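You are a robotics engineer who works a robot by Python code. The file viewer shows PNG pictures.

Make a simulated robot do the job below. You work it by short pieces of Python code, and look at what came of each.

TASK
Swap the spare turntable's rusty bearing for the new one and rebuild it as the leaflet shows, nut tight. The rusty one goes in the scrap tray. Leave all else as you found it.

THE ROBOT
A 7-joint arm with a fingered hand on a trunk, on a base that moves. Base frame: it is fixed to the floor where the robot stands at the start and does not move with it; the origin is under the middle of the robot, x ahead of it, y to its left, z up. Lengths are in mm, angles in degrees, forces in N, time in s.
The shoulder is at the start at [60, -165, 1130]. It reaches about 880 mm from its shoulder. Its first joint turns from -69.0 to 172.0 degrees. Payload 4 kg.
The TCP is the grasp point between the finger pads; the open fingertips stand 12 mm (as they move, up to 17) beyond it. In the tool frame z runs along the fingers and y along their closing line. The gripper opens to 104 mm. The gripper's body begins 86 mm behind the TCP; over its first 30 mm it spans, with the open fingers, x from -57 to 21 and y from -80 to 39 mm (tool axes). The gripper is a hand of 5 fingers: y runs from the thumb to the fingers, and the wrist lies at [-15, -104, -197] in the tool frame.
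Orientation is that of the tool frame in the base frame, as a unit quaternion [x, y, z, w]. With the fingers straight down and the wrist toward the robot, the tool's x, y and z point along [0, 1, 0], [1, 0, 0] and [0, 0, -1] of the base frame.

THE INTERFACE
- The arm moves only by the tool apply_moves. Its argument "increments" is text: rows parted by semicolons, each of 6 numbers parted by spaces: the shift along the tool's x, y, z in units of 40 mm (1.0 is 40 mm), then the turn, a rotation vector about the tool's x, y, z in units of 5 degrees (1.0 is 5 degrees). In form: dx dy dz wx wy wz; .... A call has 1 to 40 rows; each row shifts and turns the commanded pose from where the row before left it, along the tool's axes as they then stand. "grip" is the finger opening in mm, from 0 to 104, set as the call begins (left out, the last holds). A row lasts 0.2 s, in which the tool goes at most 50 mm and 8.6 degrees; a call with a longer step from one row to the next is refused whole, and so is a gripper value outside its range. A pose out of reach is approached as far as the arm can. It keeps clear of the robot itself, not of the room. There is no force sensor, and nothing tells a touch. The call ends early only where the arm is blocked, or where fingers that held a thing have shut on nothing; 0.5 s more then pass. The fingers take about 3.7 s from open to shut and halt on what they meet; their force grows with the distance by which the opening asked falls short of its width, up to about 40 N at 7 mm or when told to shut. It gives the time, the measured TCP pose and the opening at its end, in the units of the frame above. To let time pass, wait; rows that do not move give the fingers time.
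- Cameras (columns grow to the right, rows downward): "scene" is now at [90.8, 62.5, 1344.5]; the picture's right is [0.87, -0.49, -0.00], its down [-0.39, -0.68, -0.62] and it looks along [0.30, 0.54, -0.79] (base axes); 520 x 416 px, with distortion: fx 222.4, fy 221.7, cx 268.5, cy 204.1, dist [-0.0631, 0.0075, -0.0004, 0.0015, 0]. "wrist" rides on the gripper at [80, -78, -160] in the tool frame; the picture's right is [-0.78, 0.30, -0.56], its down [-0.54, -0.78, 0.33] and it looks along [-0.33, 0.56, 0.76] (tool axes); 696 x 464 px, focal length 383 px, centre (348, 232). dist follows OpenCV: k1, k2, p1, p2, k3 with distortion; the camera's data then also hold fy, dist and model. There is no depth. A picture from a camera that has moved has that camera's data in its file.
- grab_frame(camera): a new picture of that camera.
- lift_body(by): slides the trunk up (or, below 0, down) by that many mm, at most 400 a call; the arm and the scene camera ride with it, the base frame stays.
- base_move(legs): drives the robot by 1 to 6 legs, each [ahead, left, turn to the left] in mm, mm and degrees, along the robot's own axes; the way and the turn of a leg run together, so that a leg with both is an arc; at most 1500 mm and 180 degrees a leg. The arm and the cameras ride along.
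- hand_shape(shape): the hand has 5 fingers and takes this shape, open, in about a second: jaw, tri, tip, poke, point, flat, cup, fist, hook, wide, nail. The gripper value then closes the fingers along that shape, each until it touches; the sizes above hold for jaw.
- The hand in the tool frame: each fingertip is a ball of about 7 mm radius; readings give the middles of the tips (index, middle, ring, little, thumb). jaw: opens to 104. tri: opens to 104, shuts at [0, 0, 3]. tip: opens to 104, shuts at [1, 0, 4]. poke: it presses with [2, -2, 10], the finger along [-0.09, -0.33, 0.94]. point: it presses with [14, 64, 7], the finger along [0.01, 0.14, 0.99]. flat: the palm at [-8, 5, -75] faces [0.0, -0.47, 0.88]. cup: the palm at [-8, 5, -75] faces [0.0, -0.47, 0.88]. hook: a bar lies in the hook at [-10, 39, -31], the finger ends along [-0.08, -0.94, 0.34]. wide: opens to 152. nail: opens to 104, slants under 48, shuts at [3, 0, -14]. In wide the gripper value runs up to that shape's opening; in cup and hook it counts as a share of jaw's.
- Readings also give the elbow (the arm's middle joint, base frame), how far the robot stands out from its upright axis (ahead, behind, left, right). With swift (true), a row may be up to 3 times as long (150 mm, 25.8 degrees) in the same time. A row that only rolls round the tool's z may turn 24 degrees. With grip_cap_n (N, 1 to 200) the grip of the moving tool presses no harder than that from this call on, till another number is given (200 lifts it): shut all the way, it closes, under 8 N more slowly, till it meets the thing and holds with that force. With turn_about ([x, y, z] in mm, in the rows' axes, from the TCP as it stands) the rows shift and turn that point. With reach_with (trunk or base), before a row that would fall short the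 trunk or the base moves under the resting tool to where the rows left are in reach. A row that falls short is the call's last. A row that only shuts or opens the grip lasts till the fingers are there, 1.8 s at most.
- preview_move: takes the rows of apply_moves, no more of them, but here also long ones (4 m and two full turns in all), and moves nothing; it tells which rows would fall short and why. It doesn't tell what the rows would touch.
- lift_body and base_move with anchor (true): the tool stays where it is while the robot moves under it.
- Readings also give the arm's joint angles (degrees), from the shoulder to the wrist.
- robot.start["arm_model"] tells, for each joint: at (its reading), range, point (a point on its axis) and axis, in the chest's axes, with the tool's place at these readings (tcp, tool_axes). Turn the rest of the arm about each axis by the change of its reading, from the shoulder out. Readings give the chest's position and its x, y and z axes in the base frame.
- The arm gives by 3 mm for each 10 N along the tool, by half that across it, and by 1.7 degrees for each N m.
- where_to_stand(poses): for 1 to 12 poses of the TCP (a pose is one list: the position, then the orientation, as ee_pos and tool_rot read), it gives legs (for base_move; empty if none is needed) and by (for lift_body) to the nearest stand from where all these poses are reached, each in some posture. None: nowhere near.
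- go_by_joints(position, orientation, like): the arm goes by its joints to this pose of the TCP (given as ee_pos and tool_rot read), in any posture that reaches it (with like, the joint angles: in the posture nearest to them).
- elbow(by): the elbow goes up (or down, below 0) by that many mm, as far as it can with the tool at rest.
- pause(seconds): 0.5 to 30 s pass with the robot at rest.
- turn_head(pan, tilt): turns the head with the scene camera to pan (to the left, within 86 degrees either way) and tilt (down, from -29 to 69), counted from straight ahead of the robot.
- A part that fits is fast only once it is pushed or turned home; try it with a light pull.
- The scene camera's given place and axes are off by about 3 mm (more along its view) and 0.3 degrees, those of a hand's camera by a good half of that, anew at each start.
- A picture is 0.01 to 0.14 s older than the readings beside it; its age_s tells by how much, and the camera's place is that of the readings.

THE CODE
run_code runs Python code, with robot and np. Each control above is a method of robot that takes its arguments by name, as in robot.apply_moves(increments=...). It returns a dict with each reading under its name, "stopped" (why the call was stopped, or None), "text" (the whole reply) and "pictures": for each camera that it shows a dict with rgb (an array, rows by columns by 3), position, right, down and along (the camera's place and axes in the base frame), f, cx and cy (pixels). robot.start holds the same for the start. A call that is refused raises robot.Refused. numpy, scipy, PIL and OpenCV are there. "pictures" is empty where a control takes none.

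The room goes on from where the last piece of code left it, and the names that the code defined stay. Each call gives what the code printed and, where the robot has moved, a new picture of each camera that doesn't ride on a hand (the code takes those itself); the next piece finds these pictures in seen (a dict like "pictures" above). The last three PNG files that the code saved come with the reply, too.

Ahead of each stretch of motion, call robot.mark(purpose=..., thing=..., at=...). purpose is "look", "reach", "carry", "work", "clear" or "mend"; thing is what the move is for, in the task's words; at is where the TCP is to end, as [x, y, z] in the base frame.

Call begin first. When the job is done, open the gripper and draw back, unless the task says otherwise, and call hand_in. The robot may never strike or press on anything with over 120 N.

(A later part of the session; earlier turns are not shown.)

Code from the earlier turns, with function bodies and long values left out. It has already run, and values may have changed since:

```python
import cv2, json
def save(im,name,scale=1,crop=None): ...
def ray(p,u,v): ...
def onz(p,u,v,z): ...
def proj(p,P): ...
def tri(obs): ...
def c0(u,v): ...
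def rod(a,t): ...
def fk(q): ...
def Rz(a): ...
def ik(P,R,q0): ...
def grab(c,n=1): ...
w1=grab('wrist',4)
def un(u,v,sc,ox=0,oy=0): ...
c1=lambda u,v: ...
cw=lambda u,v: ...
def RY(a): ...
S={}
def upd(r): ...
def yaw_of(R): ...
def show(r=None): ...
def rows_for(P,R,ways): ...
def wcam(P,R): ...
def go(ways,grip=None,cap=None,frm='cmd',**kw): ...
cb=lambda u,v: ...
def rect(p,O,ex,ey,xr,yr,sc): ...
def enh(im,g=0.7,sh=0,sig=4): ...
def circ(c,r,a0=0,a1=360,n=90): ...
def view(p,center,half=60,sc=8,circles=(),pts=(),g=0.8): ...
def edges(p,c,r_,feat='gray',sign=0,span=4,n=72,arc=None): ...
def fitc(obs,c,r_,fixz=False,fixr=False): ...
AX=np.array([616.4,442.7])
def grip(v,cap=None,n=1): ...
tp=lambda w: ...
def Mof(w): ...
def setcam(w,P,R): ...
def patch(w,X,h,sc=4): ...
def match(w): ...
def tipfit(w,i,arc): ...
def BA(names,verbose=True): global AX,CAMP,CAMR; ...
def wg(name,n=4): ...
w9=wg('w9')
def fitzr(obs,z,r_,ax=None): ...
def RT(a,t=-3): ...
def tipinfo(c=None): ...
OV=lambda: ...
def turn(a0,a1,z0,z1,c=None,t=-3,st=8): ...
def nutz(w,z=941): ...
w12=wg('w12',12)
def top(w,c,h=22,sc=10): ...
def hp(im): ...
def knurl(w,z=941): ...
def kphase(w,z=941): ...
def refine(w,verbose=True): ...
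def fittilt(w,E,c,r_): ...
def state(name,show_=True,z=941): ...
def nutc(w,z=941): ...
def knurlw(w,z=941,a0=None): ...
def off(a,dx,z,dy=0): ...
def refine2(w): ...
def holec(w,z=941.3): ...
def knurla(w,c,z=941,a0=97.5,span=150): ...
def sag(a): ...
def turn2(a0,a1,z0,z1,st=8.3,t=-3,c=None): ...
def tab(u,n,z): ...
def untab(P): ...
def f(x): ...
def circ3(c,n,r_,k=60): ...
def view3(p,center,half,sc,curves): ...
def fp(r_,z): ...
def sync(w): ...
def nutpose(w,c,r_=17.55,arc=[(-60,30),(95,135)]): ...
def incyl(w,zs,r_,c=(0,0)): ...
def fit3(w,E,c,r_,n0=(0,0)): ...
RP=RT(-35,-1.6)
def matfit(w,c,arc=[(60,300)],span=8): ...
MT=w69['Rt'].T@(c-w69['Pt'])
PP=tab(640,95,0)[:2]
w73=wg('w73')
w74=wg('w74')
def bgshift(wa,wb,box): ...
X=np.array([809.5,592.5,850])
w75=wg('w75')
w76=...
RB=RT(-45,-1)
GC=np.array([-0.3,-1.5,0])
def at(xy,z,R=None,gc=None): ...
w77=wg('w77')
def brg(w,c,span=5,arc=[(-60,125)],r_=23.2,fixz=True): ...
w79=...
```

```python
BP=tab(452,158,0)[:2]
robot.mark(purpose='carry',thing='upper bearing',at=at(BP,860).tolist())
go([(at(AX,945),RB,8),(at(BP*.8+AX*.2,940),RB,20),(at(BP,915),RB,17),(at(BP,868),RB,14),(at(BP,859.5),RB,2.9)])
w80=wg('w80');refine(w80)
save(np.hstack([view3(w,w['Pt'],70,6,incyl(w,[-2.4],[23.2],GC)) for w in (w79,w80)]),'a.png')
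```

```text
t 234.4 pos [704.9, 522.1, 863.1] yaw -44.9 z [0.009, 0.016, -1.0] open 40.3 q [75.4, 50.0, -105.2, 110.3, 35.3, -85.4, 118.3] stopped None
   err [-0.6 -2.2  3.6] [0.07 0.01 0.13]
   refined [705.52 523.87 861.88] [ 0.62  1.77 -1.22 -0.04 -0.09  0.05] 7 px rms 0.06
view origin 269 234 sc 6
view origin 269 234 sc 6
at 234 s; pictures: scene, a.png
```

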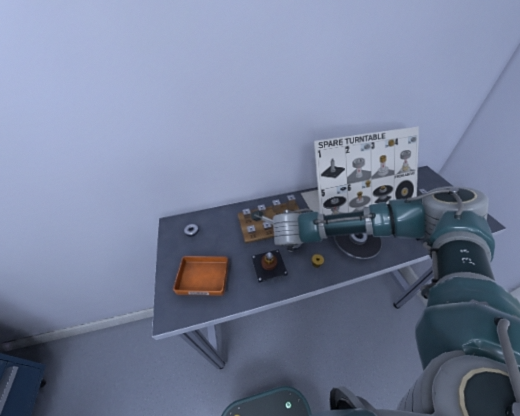

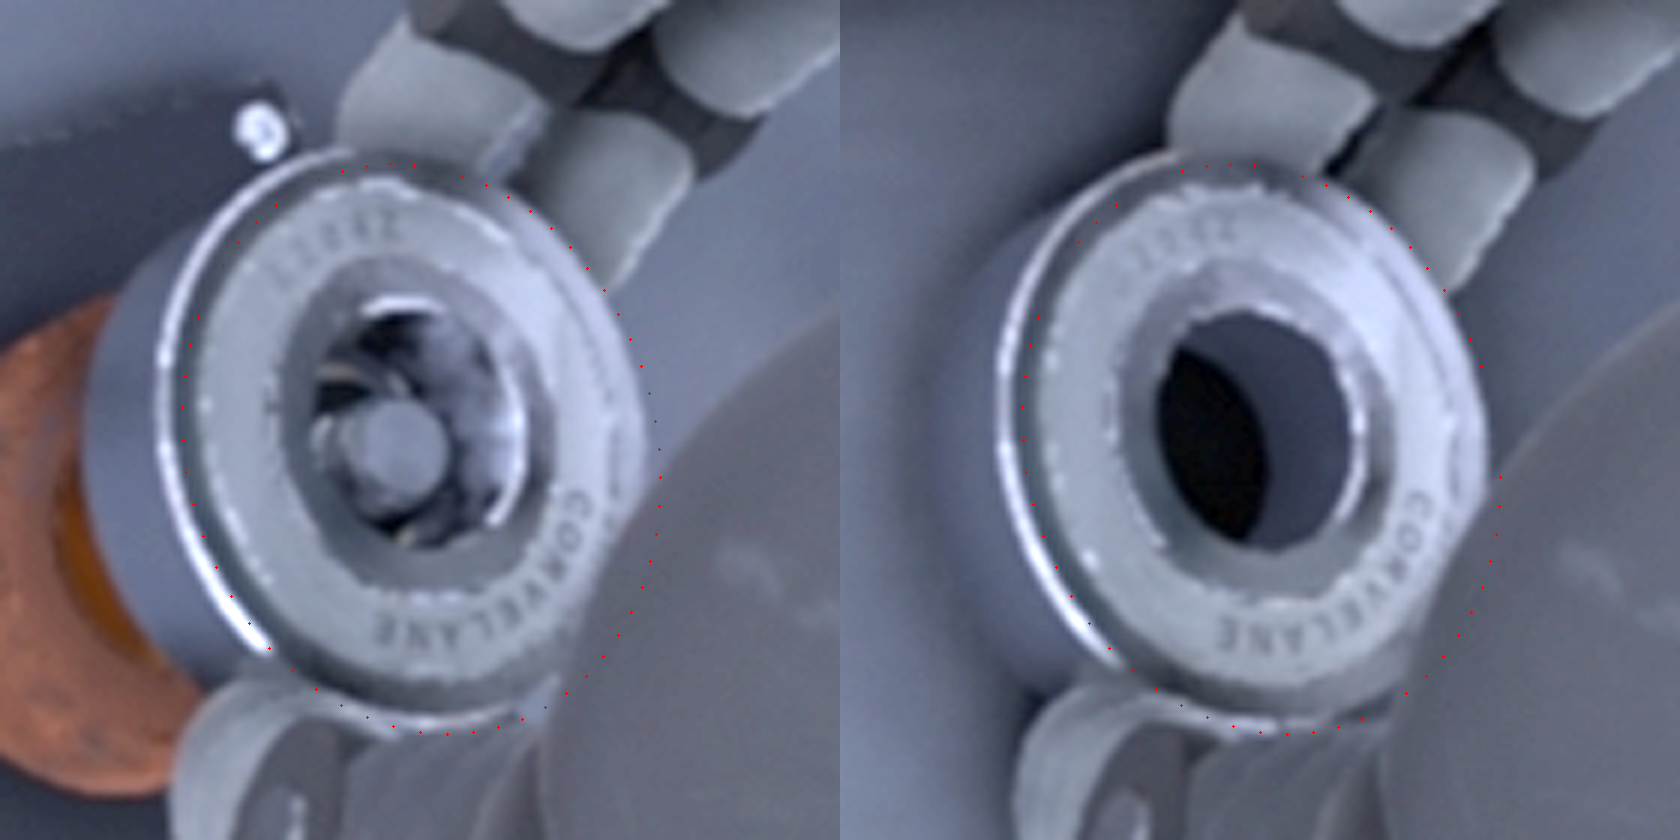

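```python
robot.mark(purpose='clear',thing='upper bearing',at=at(BP,900).tolist())
go([(at(BP,862.5),RB,0.6)],grip=54)
w81=wg('w81');refine(w81);B1=brg(w81,np.r_[BP+[-1,1],863.5],span=7)
if S['r']['opening']>49:
    go([(at(BP,890),RB,14)])
    robot.mark(purpose='reach',thing='spacer',at=at(AX,938).tolist())
    go([(at(BP*.8+AX*.2,935),RB,25),(at(AX,938),RB,25)],grip=40)
    w82=wg('w82');refine(w82)
    save(np.hstack([view(w81,B1,65,6,[(B1,23.2)]),view(w82,[*AX,895],65,6,[([*AX,897],13),([*AX,881],13),([*AX,881],23.3),([*AX,910],10),([*AX,918],4)])]),'a.png')
    save(view(w82,[*AX,895],50,10),'b.png')
```

```text
t 236.7 pos [705.0, 521.6, 863.3] yaw -44.9 z [0.01, 0.016, -1.0] open 55.7 q [75.4, 50.1, -105.1, 110.6, 35.3, -85.6, 118.3] stopped None
   err [-0.5 -2.7  0.8] [ 0.04 -0.1   0.13]
   refined [705.57 523.28 862.02] [ 0.57  1.68 -1.28 -0.07 -0.05  0.05] 7 px rms 0.07
   bearing (array([704.02, 524.19, 863.5 ,  23.2 ]), 0.29, 53) tool [ 1.8   0.03 -1.49]
t 237.6 pos [704.9, 523.2, 891.8] yaw -44.9 z [0.01, 0.016, -1.0] open 53.8 q [77.7, 51.3, -103.1, 113.1, 37.8, -88.3, 116.5] stopped None
   err [-0.6 -1.1  1.8] [ 0.04 -0.1   0.13]
t 239.5 pos [623.2, 444.0, 937.7] yaw -44.9 z [0.011, 0.018, -1.0] open 39.2 q [80.7, 39.2, -100.9, 123.7, 45.7, -105.9, 129.9] stopped None
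   err [ 2.8 -0.1 -0.3] [ 0.15 -0.13  0.13]
   refined [622.75 443.47 938.2 ] [-0.45 -0.53  0.5  -0.01 -0.01  0.01] 12 px rms 0.11
view origin 273 237 sc 6
view origin 230 256 sc 6
view origin 245 271 sc 10
at 239 s; pictures: scene, a.png, b.png
```

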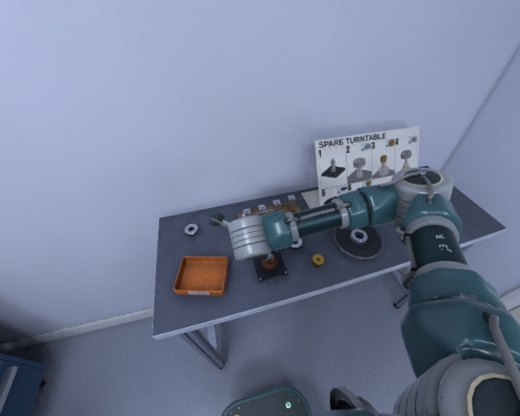

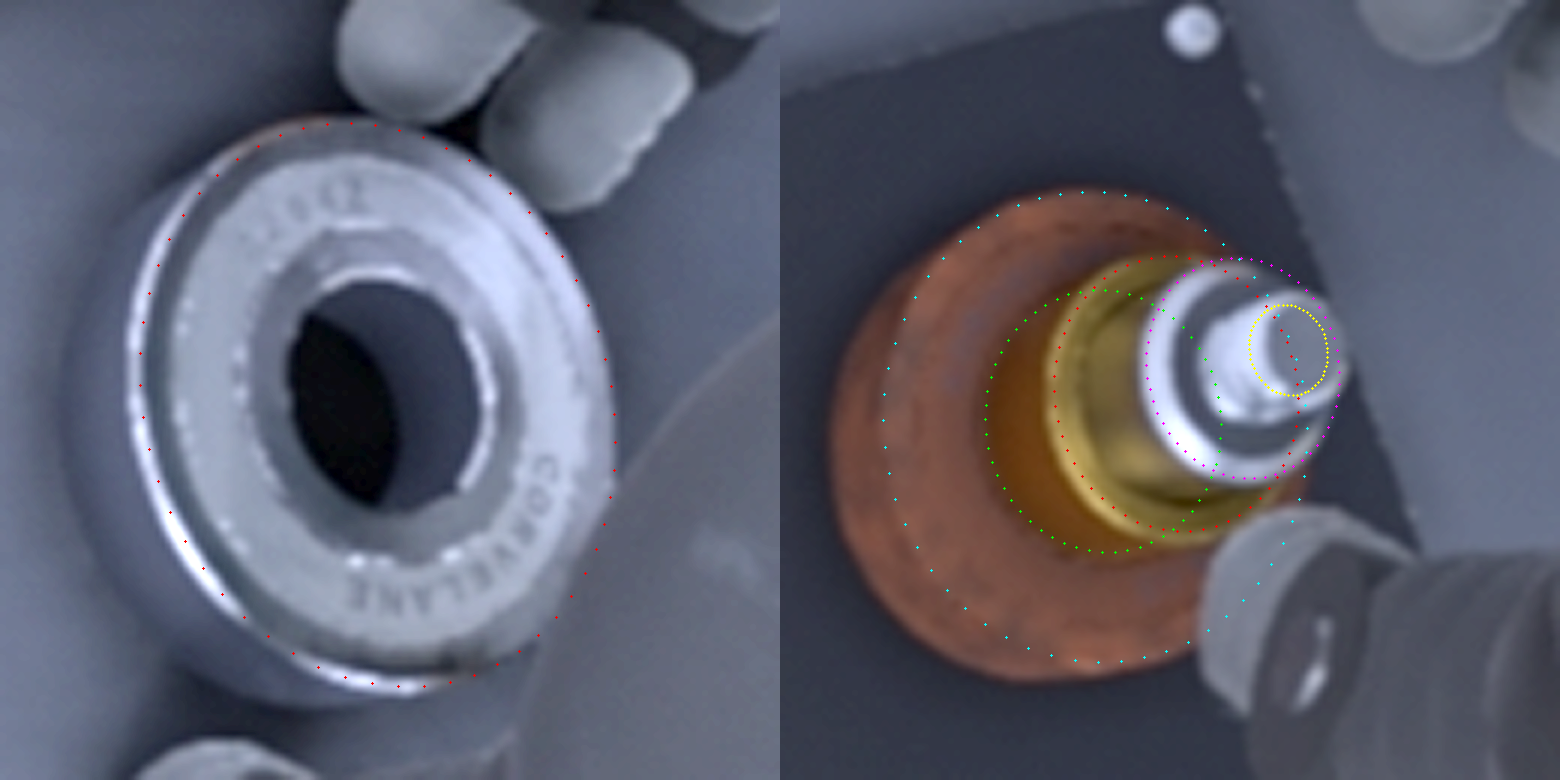

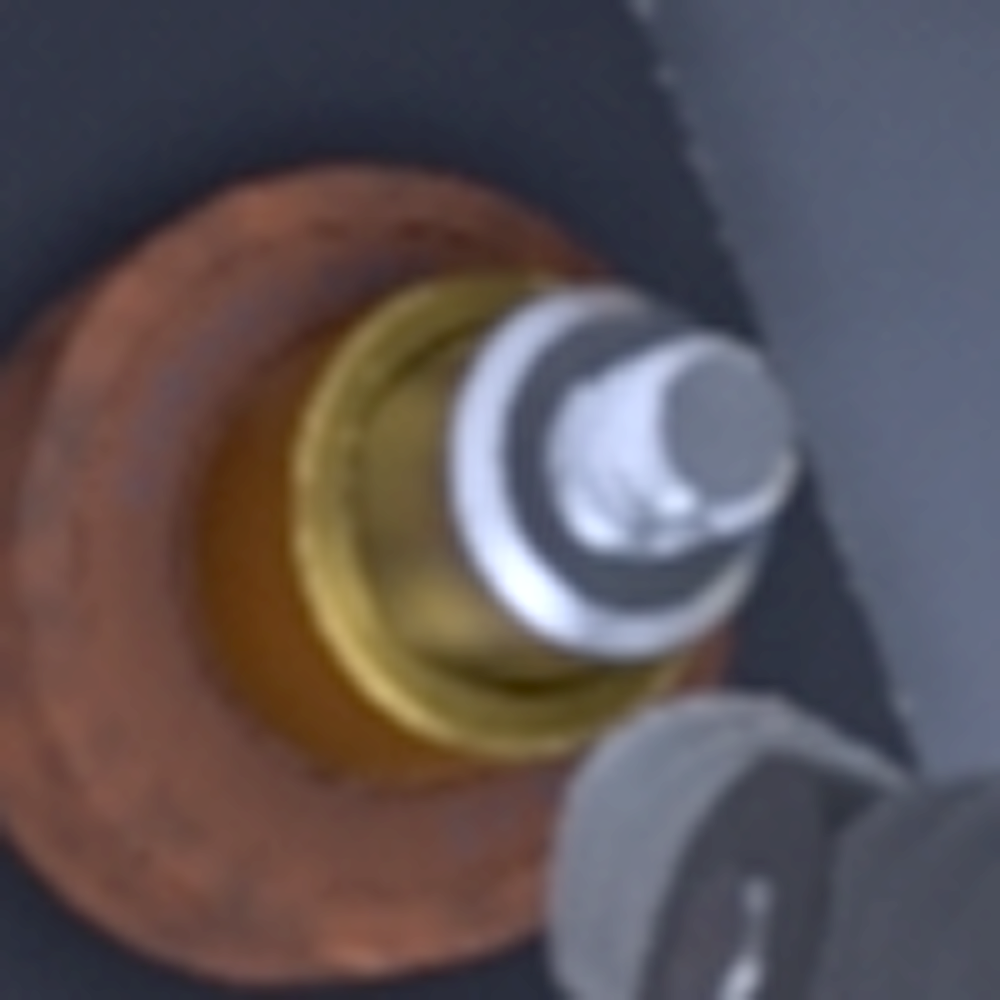

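```python
S['CP']=S['CP']+0.6*(w82['Pt']-S['CP'])
GC=np.array([0,-1.0,0])
robot.mark(purpose='reach',thing='spacer',at=at(AX,895.3).tolist())
go([(at(AX,905),RB,12),(at(AX,895.3),RB,3.5)],grip=36)
w83=wg('w83');refine(w83);tipinfo();print(w83['Rt'].T@(np.r_[AX,897]-w83['Pt']))
save(view(w83,[*AX,895],65,7,[([*AX,897],13.8),([*AX,881],14),([*AX,881],23.3),([*AX,908.5],10),([*AX,920],4)]),'a.png')
```

```text
t 241.0 pos [619.2, 443.1, 895.4] yaw -44.9 z [0.01, 0.016, -1.0] open 36.0 q [76.0, 37.5, -103.3, 120.1, 40.5, -103.1, 131.2] stopped None
   err [-1.2 -0.5  0.1] [ 0.04 -0.1   0.13]
   refined [618.97 443.08 895.1 ] [-0.23 -0.02 -0.3  -0.05  0.    0.04] 9 px rms 0.09
   tips r,z [(27.0, 891.9), (26.1, 892.3), (25.6, 892.1)]
[-1.01  0.18 -1.9 ]
view origin 276 240 sc 7
at 241 s; pictures: scene, a.png
```

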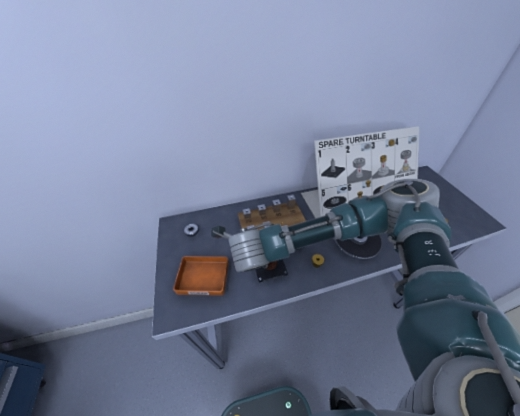

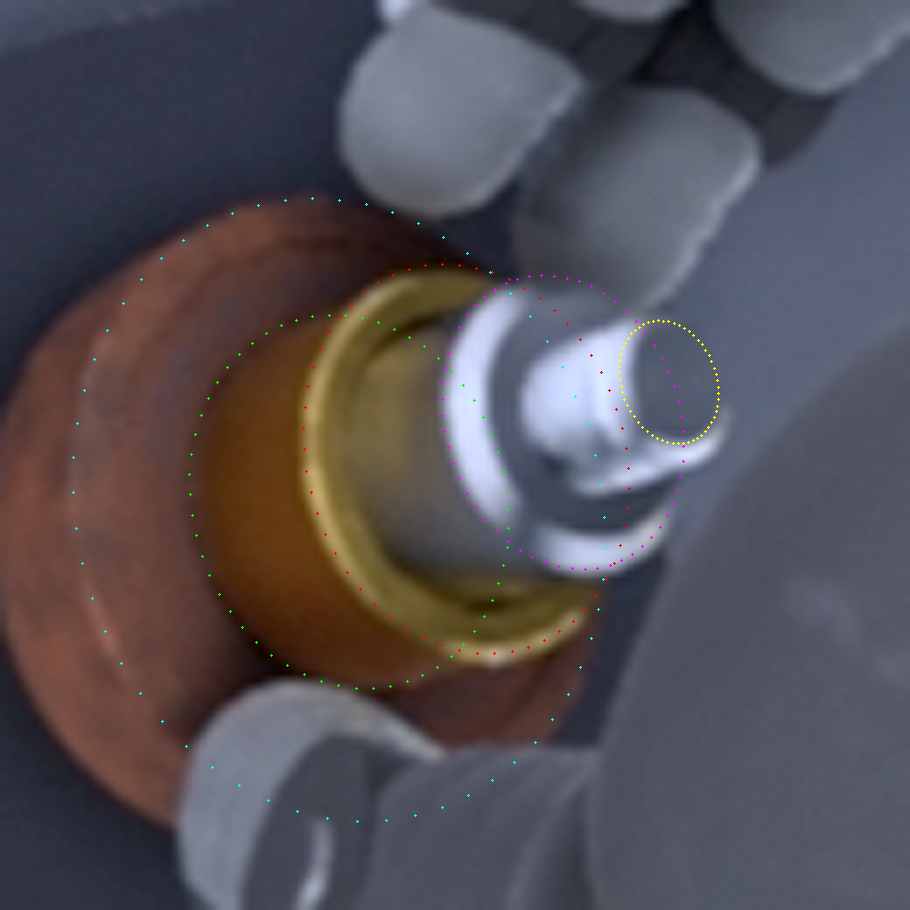

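```python
grip(0,cap=4);tipinfo()
w84=wg('w84');refine(w84)
robot.mark(purpose='carry',thing='spacer',at=at(AX,928).tolist())
go([(at(AX+[.7,.2],928),RB,4.7)])
w85=wg('w85');refine(w85)
save(np.hstack([view3(w,w['Pt'],60,7,incyl(w,[-2,14],[13.8,14],GC)) for w in (w84,w85)]),'a.png')
```

```text
t 242.7 pos [619.2, 443.0, 895.5] yaw -44.9 z [0.01, 0.016, -1.0] open 19.0 q [76.0, 37.5, -103.3, 120.1, 40.4, -103.1, 131.2] stopped None
   tips [[8.6, 14.7, 4.3], [-9.0, 17.4, 3.4], [-25.3, -7.1, -58.9], [-35.8, -7.3, -65.1], [-0.1, -19.4, 2.8]] err [-1.2 -0.6  0.2]
   tips r,z [(17.4, 891.5), (19.2, 892.4), (19.5, 892.3)]
   refined [618.93 442.93 895.1 ] [-0.27 -0.07 -0.4  -0.03  0.03  0.05] 9 px rms 0.08
t 244.6 pos [619.5, 442.6, 928.3] yaw -44.9 z [0.01, 0.016, -1.0] open 18.3 q [79.5, 38.4, -101.4, 122.7, 44.5, -105.3, 130.4] stopped None
   err [-1.6 -1.2  0.3] [ 0.04 -0.1   0.13]
   refined [620.09 443.   928.1 ] [ 0.59  0.4  -0.2  -0.01  0.04  0.04] 11 px rms 0.09
view origin 279 244 sc 7
view origin 279 244 sc 7
at 245 s; pictures: scene, a.png
```

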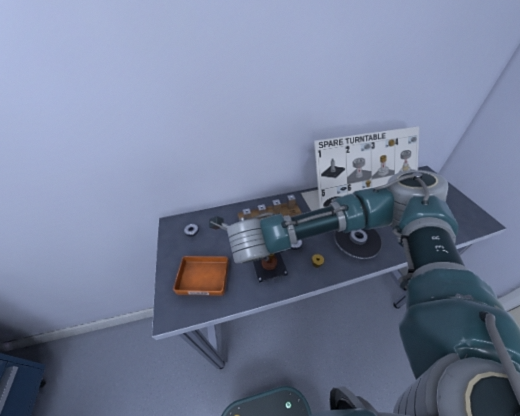

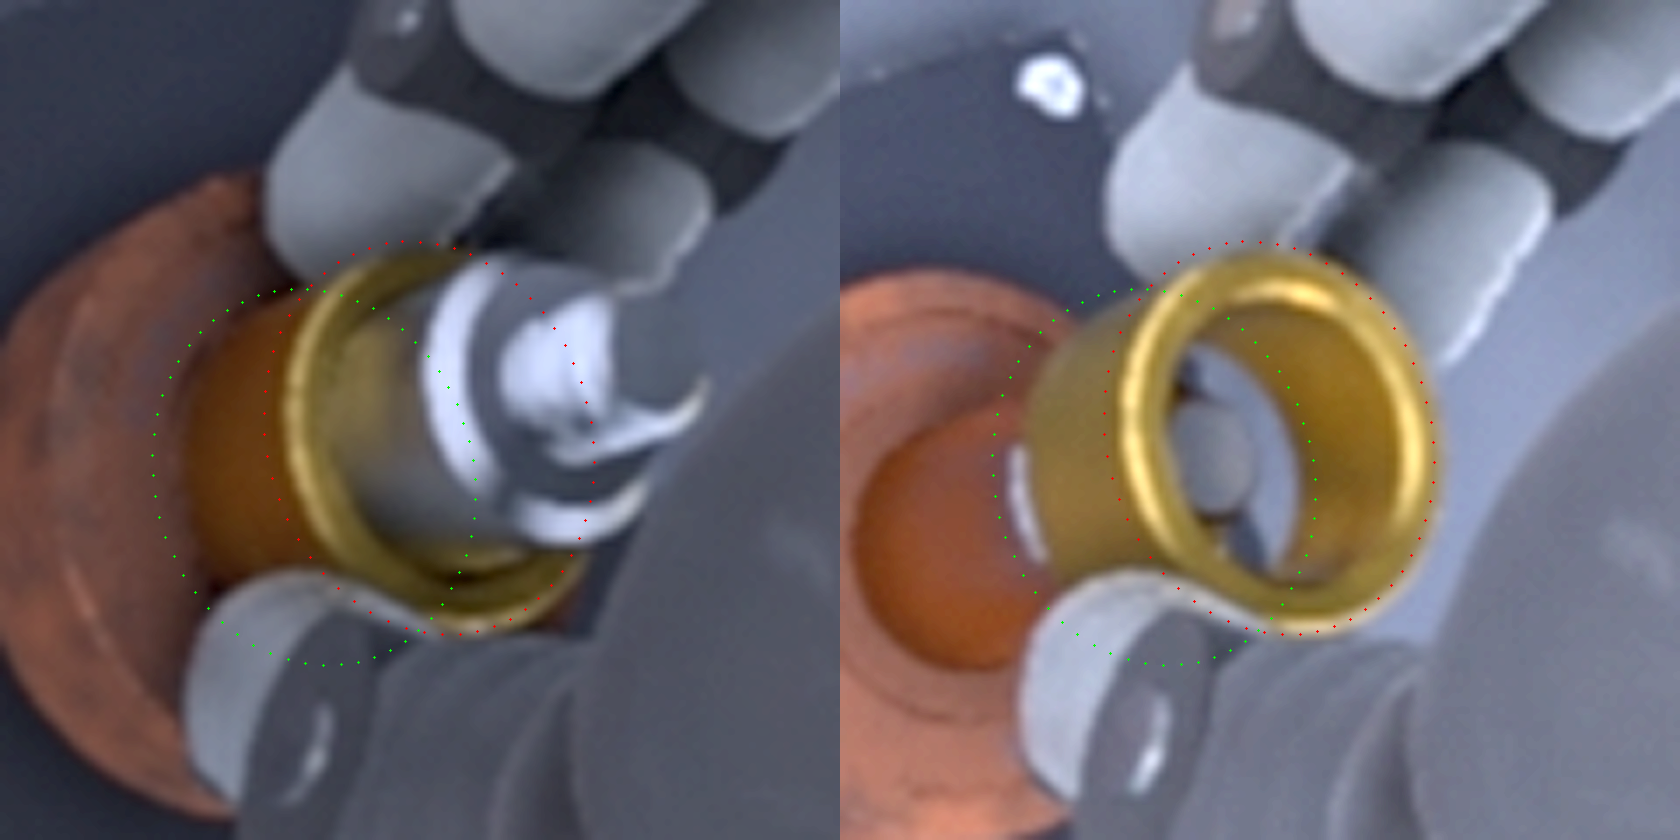

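```python
SP=tab(228,258,0)[:2]
robot.mark(purpose='carry',thing='spacer',at=at(SP,861.5).tolist())
go([(at(AX,946),RB,9),(at(SP*.85+AX*.15,940),RB,25),(at(SP,915),RB,19),(at(SP,870),RB,15),(at(SP,861.5),RB,2.9)])
w86=wg('w86');refine(w86)
save(np.hstack([view3(w,w['Pt'],60,7,incyl(w,[-2,14],[13.8,14],GC)) for w in (w85,w86)]),'a.png')
```

```text
t 248.7 pos [460.0, 556.4, 863.3] yaw -44.9 z [0.011, 0.018, -1.0] open 20.2 q [74.8, 9.6, -100.0, 74.4, 43.6, -91.1, 117.5] stopped None
   err [-2.5 -0.8  1.8] [ 0.15 -0.13  0.13]
view origin 279 244 sc 7
view origin 279 244 sc 7
at 249 s; pictures: scene, a.png
```

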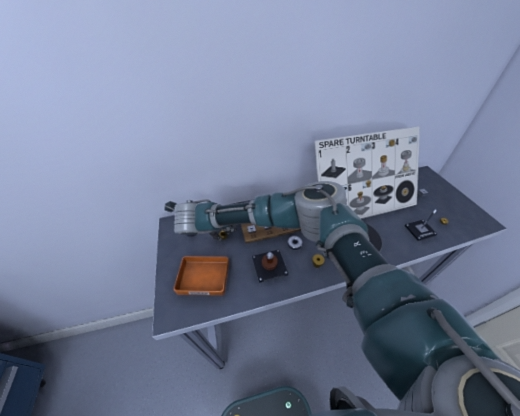

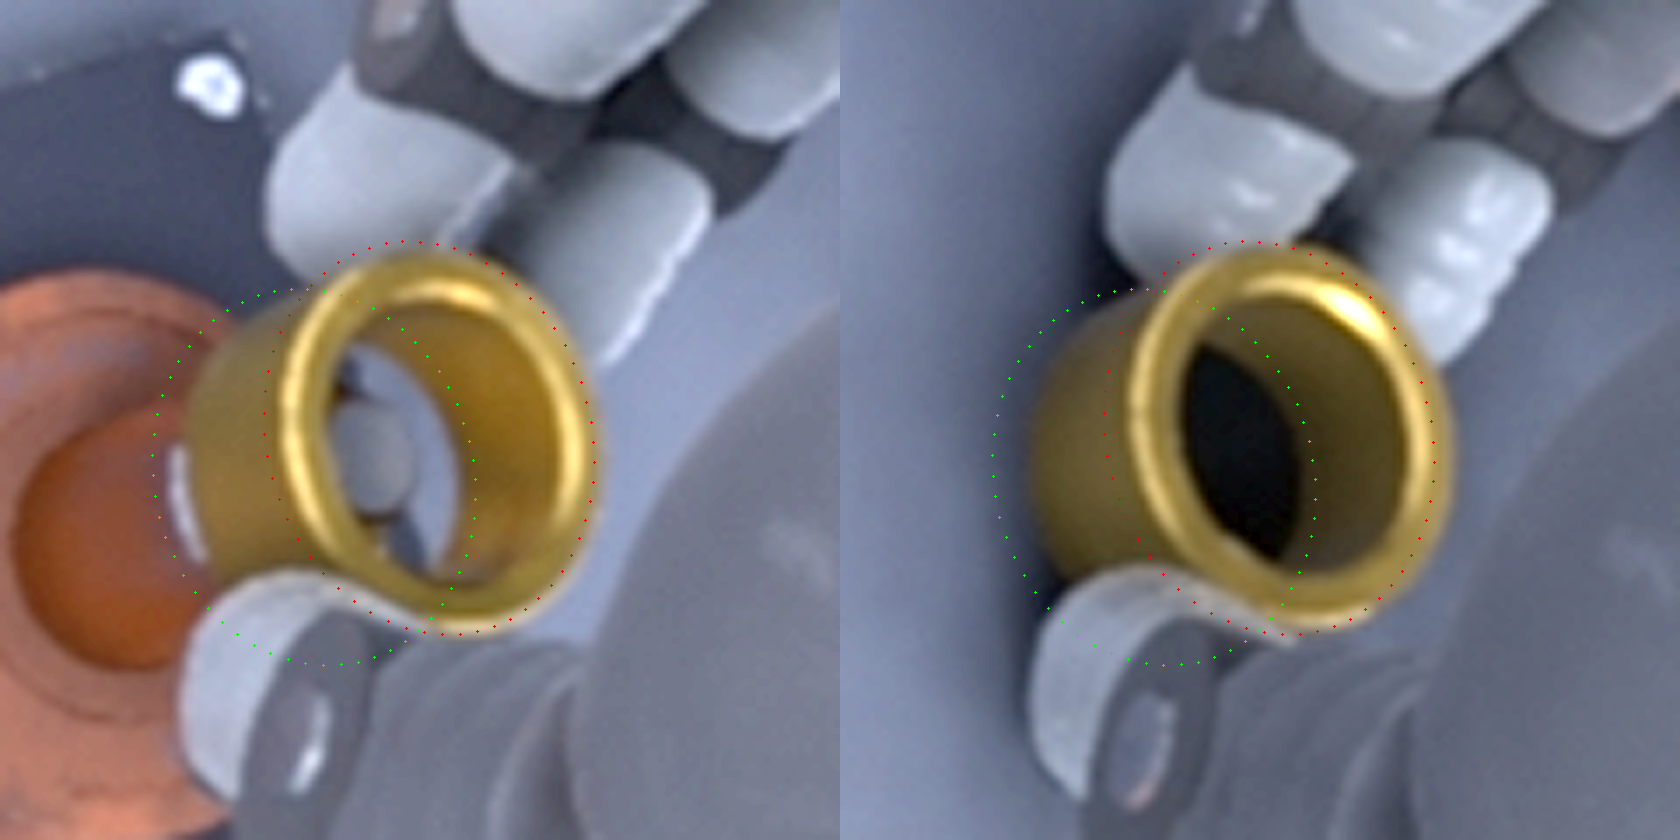

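```python
robot.mark(purpose='clear',thing='spacer',at=at(SP,895).tolist())
go([(at(SP,863.5),RB,0.7)],grip=36,cap=12)
w87=wg('w87');refine(w87)
def spc(w,c,span=6):
    E=edges(w,c,13.7,'yellow',-1,span,n=120,arc=[(-70,125)]);x=fitc([(w,E)],c,13.7,fixz=True);print('   spacer',x,'tool',w['Rt'].T@(x[0][:3]-w['Pt']));return np.r_[x[0][:2],c[2]]
SPC=spc(w87,np.r_[w87['Pt'][:2]+[.5,-1.5],865]);save(enh(w87['rgb']),'b.png',2)
if S['r']['opening']>31:
    go([(at(SP,895),RB,16)])
    robot.mark(purpose='reach',thing='rusty bearing',at=at(AX,878.3).tolist())
    GC=np.array([0,-1.2,0])
    go([(at(SP*.75+AX*.25,935),RB,30),(at(AX,940),RB,30),(at(AX,900),RB,14),(at(AX,878.3),RB,5.5)],grip=55)
    w88=wg('w88');refine(w88);tipinfo();print(w88['Rt'].T@(np.r_[AX,881]-w88['Pt']))
    save(view(w88,[*AX,885],75,6,[([*AX,881],23.3),([*AX,867],23.3),([*AX,908.5],10),([*AX,920],4)]),'a.png')
```

```text
t 250.6 pos [459.7, 556.4, 862.9] yaw -44.9 z [0.01, 0.016, -1.0] open 38.4 q [74.8, 9.4, -99.9, 74.2, 43.7, -91.0, 117.3] stopped None
   err [-2.8 -0.8 -0.6] [ 0.04 -0.1   0.13]
   refined [458.93 556.94 862.67] [-0.77  0.54 -0.23 -0.1   0.   -0.  ] 2 px rms 0.19
   spacer (array([461.07, 556.14, 865.  ,  13.73]), 0.07, 66) tool [-2.25  0.42 -2.32]
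t 251.4 pos [460.7, 556.1, 895.6] yaw -44.9 z [0.01, 0.016, -1.0] open 36.9 q [77.9, 10.6, -98.8, 77.5, 45.9, -93.8, 116.9] stopped None
   err [-1.8 -1.1  0.6] [ 0.04 -0.1   0.13]
t 254.8 pos [620.3, 443.4, 876.9] yaw -44.9 z [0.01, 0.016, -1.0] open 53.5 q [74.5, 37.2, -104.7, 118.7, 38.5, -101.5, 131.8] stopped None
   err [-0.2 -0.3 -1.4] [ 0.04 -0.1   0.13]
   refined [620.31 443.01 876.89] [ 0.01 -0.39 -0.01 -0.04 -0.01  0.03] 8 px rms 0.11
   tips r,z [(35.8, 873.3), (36.3, 873.6), (34.6, 873.4)]
[ 0.17 -0.39 -4.12]
view origin 273 227 sc 6
at 255 s; pictures: scene, b.png, a.png
```

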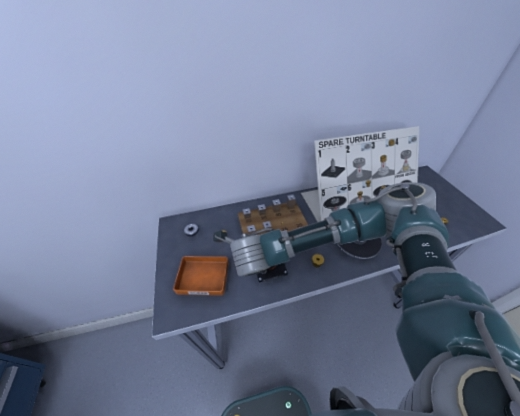

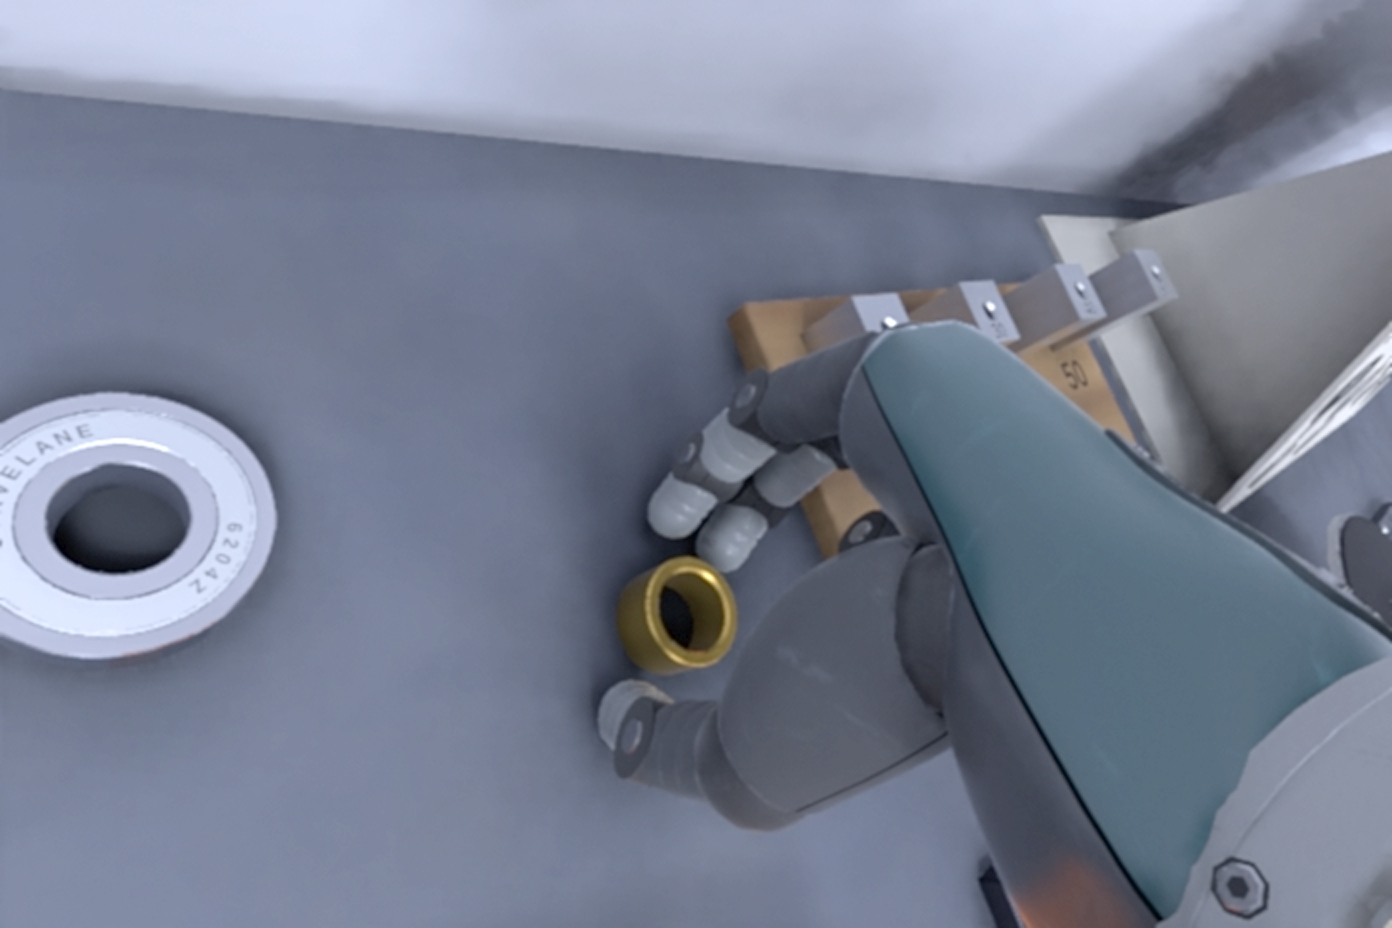

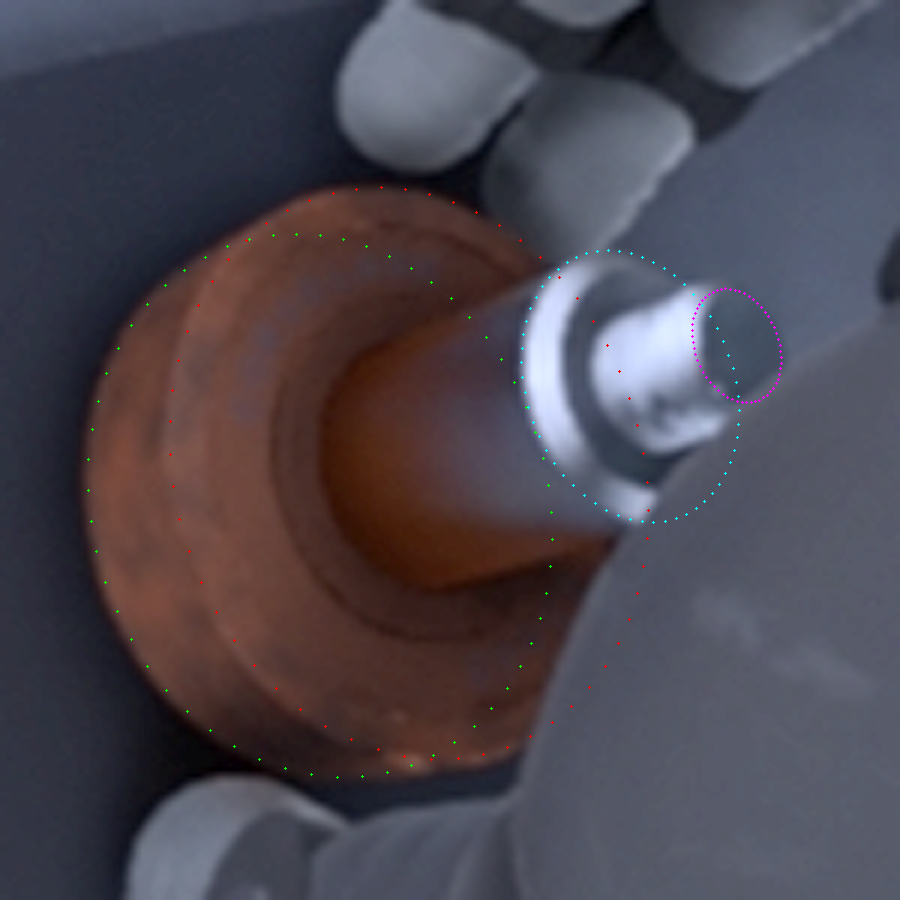

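```python
grip(0,cap=7);tipinfo()
w89=wg('w89');refine(w89)
robot.mark(purpose='carry',thing='rusty bearing',at=at(AX,888).tolist())
go([(at(AX,886),RB,2.6)])
w90=wg('w90');refine(w90)
save(np.hstack([view3(w,w['Pt'],70,6,incyl(w,[-4.1,9.9],[23.3,23.3],(0,-.4))) for w in (w89,w90)]),'a.png')
```

```text
t 256.3 pos [620.4, 443.4, 876.9] yaw -44.9 z [0.01, 0.016, -1.0] open 39.8 q [74.5, 37.2, -104.7, 118.7, 38.5, -101.5, 131.8] stopped None
   tips [[9.2, 25.1, 3.8], [-9.9, 26.2, 4.2], [-25.1, -6.8, -59.6], [-35.8, -8.7, -65.7], [0.2, -30.9, 2.6]] err [-0.1 -0.3 -1.4]
   tips r,z [(27.6, 873.6), (28.9, 873.2), (30.0, 873.7)]
   refined [620.42 443.04 876.92] [ 0.02 -0.36  0.02 -0.03 -0.01  0.04] 8 px rms 0.12
t 257.3 pos [621.6, 443.2, 883.7] yaw -44.9 z [0.01, 0.016, -1.0] open 39.4 q [75.0, 37.4, -104.0, 119.2, 39.2, -102.2, 131.4] stopped None
   err [ 1.1 -0.5 -2.3] [ 0.04 -0.1   0.13]
   refined [620.11 443.21 883.98] [-1.49  0.01  0.28 -0.02  0.01  0.05] 9 px rms 0.10
view origin 269 234 sc 6
view origin 269 234 sc 6
at 257 s; pictures: scene, a.png
```

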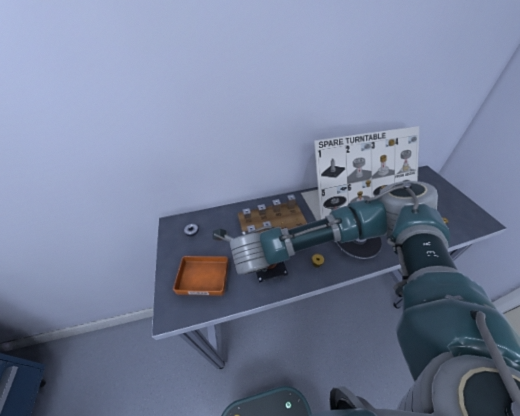

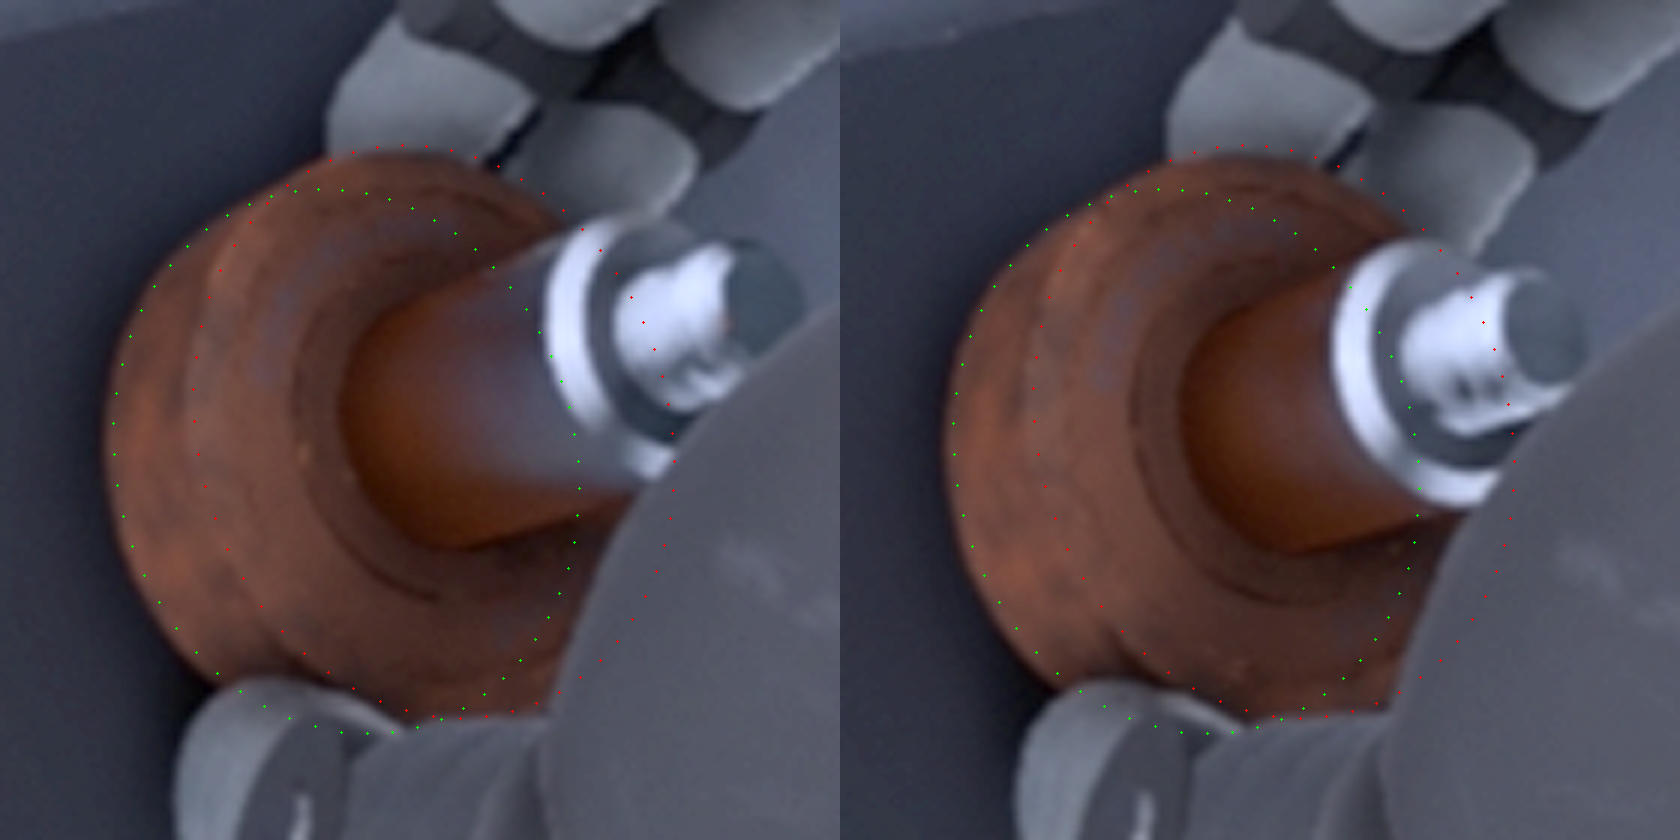

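```python
zc=tri([(w12,*cw(722,402)),(w9,*cw(340,322)),(w1,*cw(213,665))]);print(zc)
TC=np.array([onz(w12,*cw(*q),zc[0][2]) for q in [(645,86),(802,234),(722,402),(516,226)]]);print(TC,[untab(t) for t in TC]);TR=TC.mean(0)[:2];print(TR)
robot.mark(purpose='carry',thing='rusty bearing',at=at(TR,865).tolist())
r=go([(at(AX,928),RB,5),(at(AX,946),RB,9)])
if not r['stopped'] and r['opening']>36:
    go([(at(TR*.9+AX*.1,940),RB,25),(at(TR,920),RB,15),(at(TR,874),RB,12),(at(TR,864.5),RB,3.2)])
w91=wg('w91');refine(w91)
save(enh(w91['rgb']),'a.png',2)
```

```text
(array([490.84, 454.27, 877.06]), [0.47, 0.52, 0.47])
[[356.59 348.79 877.06]
 [356.87 455.25 877.06]
 [490.4  453.98 877.06]
 [487.44 347.78 877.06]] [array([68.9 , 88.07]), array([ 98.87, 190.22]), array([226.74, 151.75]), array([194.27,  50.59])]
[422.83 401.45]
t 259.9 pos [618.8, 443.8, 946.3] yaw -44.9 z [0.01, 0.016, -1.0] open 39.0 q [80.4, 38.8, -99.0, 123.7, 46.3, -107.2, 129.2] stopped None
   err [-1.7  0.1  0.3] [ 0.04 -0.1   0.13]
t 263.5 pos [420.7, 402.4, 866.1] yaw -44.9 z [0.012, 0.015, -1.0] open 39.3 q [79.8, 0.4, -110.7, 92.3, 54.9, -100.5, 142.9] stopped None
   err [-2.7 -0.1  1.6] [ 0.01 -0.21  0.13]
   refined [420.74 401.6  865.99] [ 0.04 -0.8  -0.11 -0.    0.07 -0.03] 4 px rms 0.08
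at 264 s; pictures: scene, a.png
```

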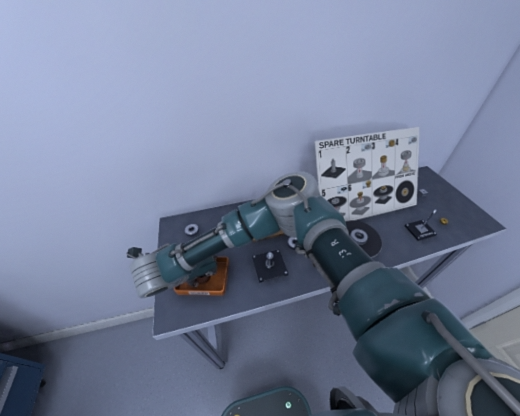

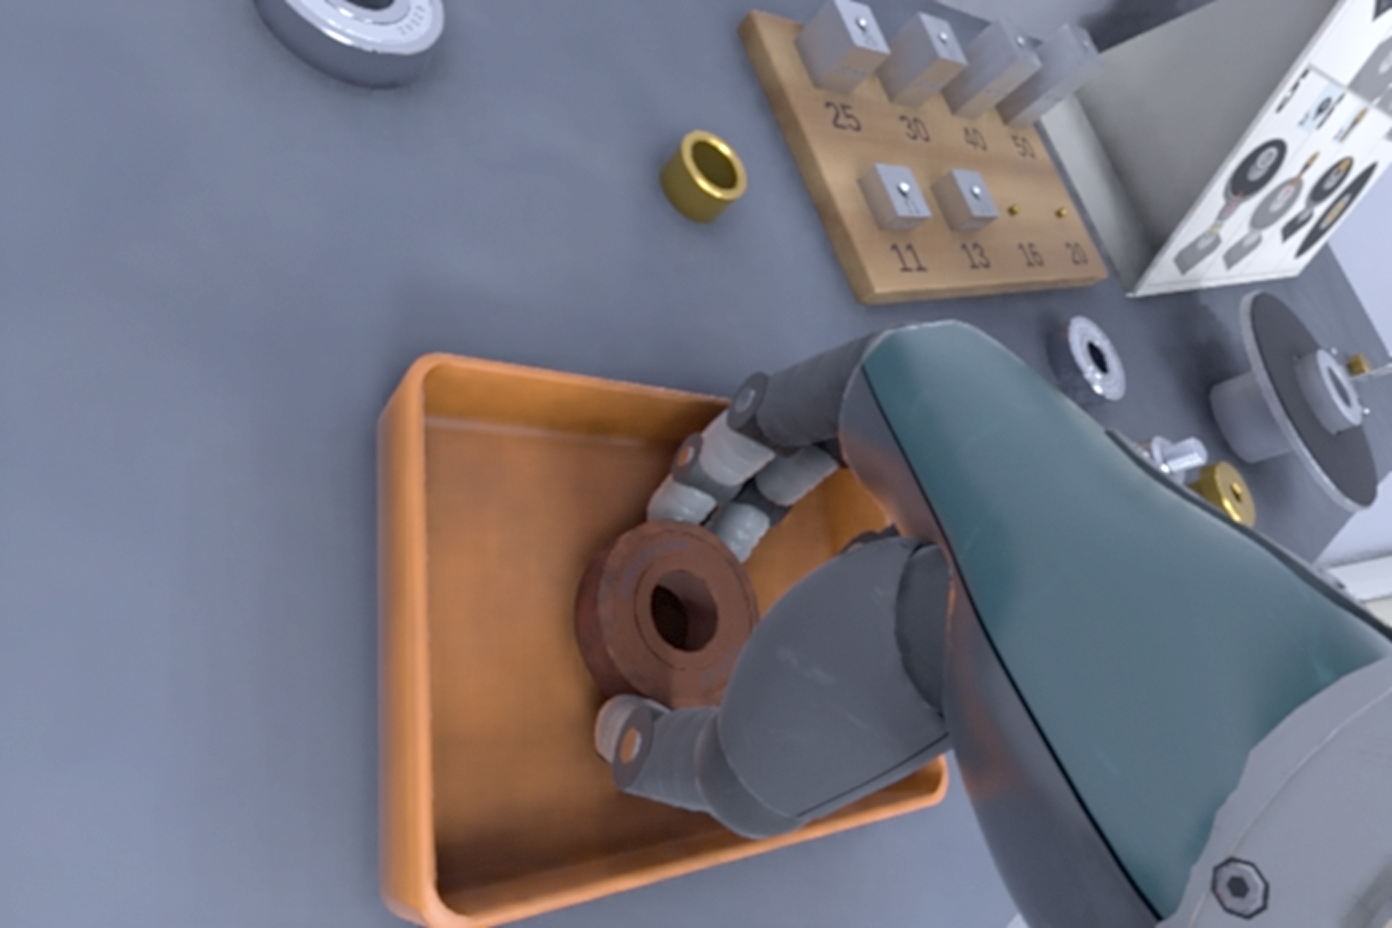

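```python
NB=onz(w87,*cw(118,517),863);print(NB,onz(w1,*cw(197,279),863))
robot.mark(purpose='clear',thing='rusty bearing',at=at(TR,905).tolist())
go([(at(TR,866),RB,0.5)],grip=52,cap=12)
if S['r']['opening']>47:
    go([(at(TR,905),RB,14)])
    for a in (-45,-25):
        rows,_,_=rows_for(S['CP'],S['CR'],[(np.r_[NB[:2],905],RT(a,-1),60),(np.r_[NB[:2],862],RT(a,-1),30)]);print(a,robot.preview_move(increments=rows)['text'][:300])
```

```text
[345.3  576.35 863.  ] [346.42 575.49 863.  ]
t 265.4 pos [421.8, 403.7, 866.6] yaw -45.0 z [0.01, 0.014, -1.0] open 56.5 q [79.8, 0.6, -110.6, 92.5, 54.9, -100.5, 143.0] stopped None
   err [-1.6  1.2  0.6] [-0.07 -0.07  0.02]
t 266.5 pos [421.9, 403.6, 904.7] yaw -44.9 z [0.01, 0.016, -1.0] open 52.4 q [82.7, 1.5, -107.2, 95.4, 57.3, -104.0, 141.9] stopped None
   err [-1.5  1.1 -0.3] [ 0.04 -0.1   0.13]
-45 every row is in reach
fingertips at the last pose, as now bent (base frame): [[353.0, 609.0, 858.0], [369.0, 600.0, 858.0], [361.0, 556.0, 916.0], [371.0, 548.0, 923.0], [326.0, 546.0, 858.0]]
-25 every row is in reach
fingertips at the last pose, as now bent (base frame): [[341.0, 610.0, 858.0], [359.0, 607.0, 858.0], [367.0, 564.0, 916.0], [378.0, 559.0, 923.0], [338.0, 542.0, 858.0]]
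at 267 s; pictures: scene
```

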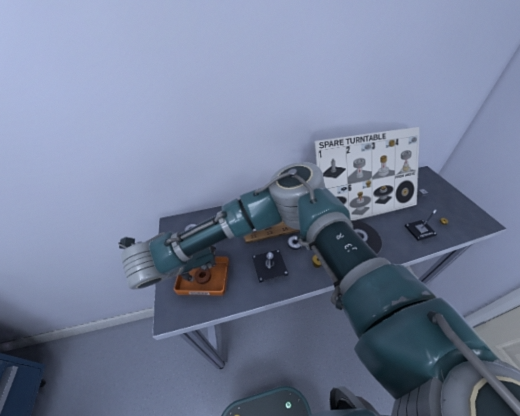

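```python
RN=RT(-30,-1)
robot.mark(purpose='reach',thing='new bearing',at=at(NB,862.5,RN).tolist())
go([(at(NB+[1.5,0,0],900,RN),RN,35),(at(NB+[1.5,0,0],882,RN),RN,9)],grip=57)
w92=wg('w92');refine(w92)
def brg2(w,c,span=6,arc=[(-60,125)]):
    for sp in (span,2.5):
        E=edges(w,c,23.3,'gray',-1,sp,n=120,arc=arc);x=fitc([(w,E)],c,23.3,fixz=True,fixr=True);c=np.r_[x[0][:2],c[2]]
    print('   bearing',c,x[1:],'tool',w['Rt'].T@(c-w['Pt']));return c
NB2=brg2(w92,NB)
save(view(w92,NB2,65,7,[(NB2,23.3),(NB2,10.3)]),'a.png')
```

```text
t 269.2 pos [345.2, 576.4, 879.4] yaw -30.2 z [0.002, 0.018, -1.0] open 56.3 q [74.1, -6.8, -95.4, 51.3, 40.7, -80.4, 98.2] stopped None
   err [-1.9 -1.1 -2.6] [ 0.06  0.13 -0.23]
   bearing [346.22 576.32 863.  ] (0.11, 62) tool [-1.04 -0.09 16.4 ]
view origin 259 246 sc 7
at 269 s; pictures: scene, a.png
```

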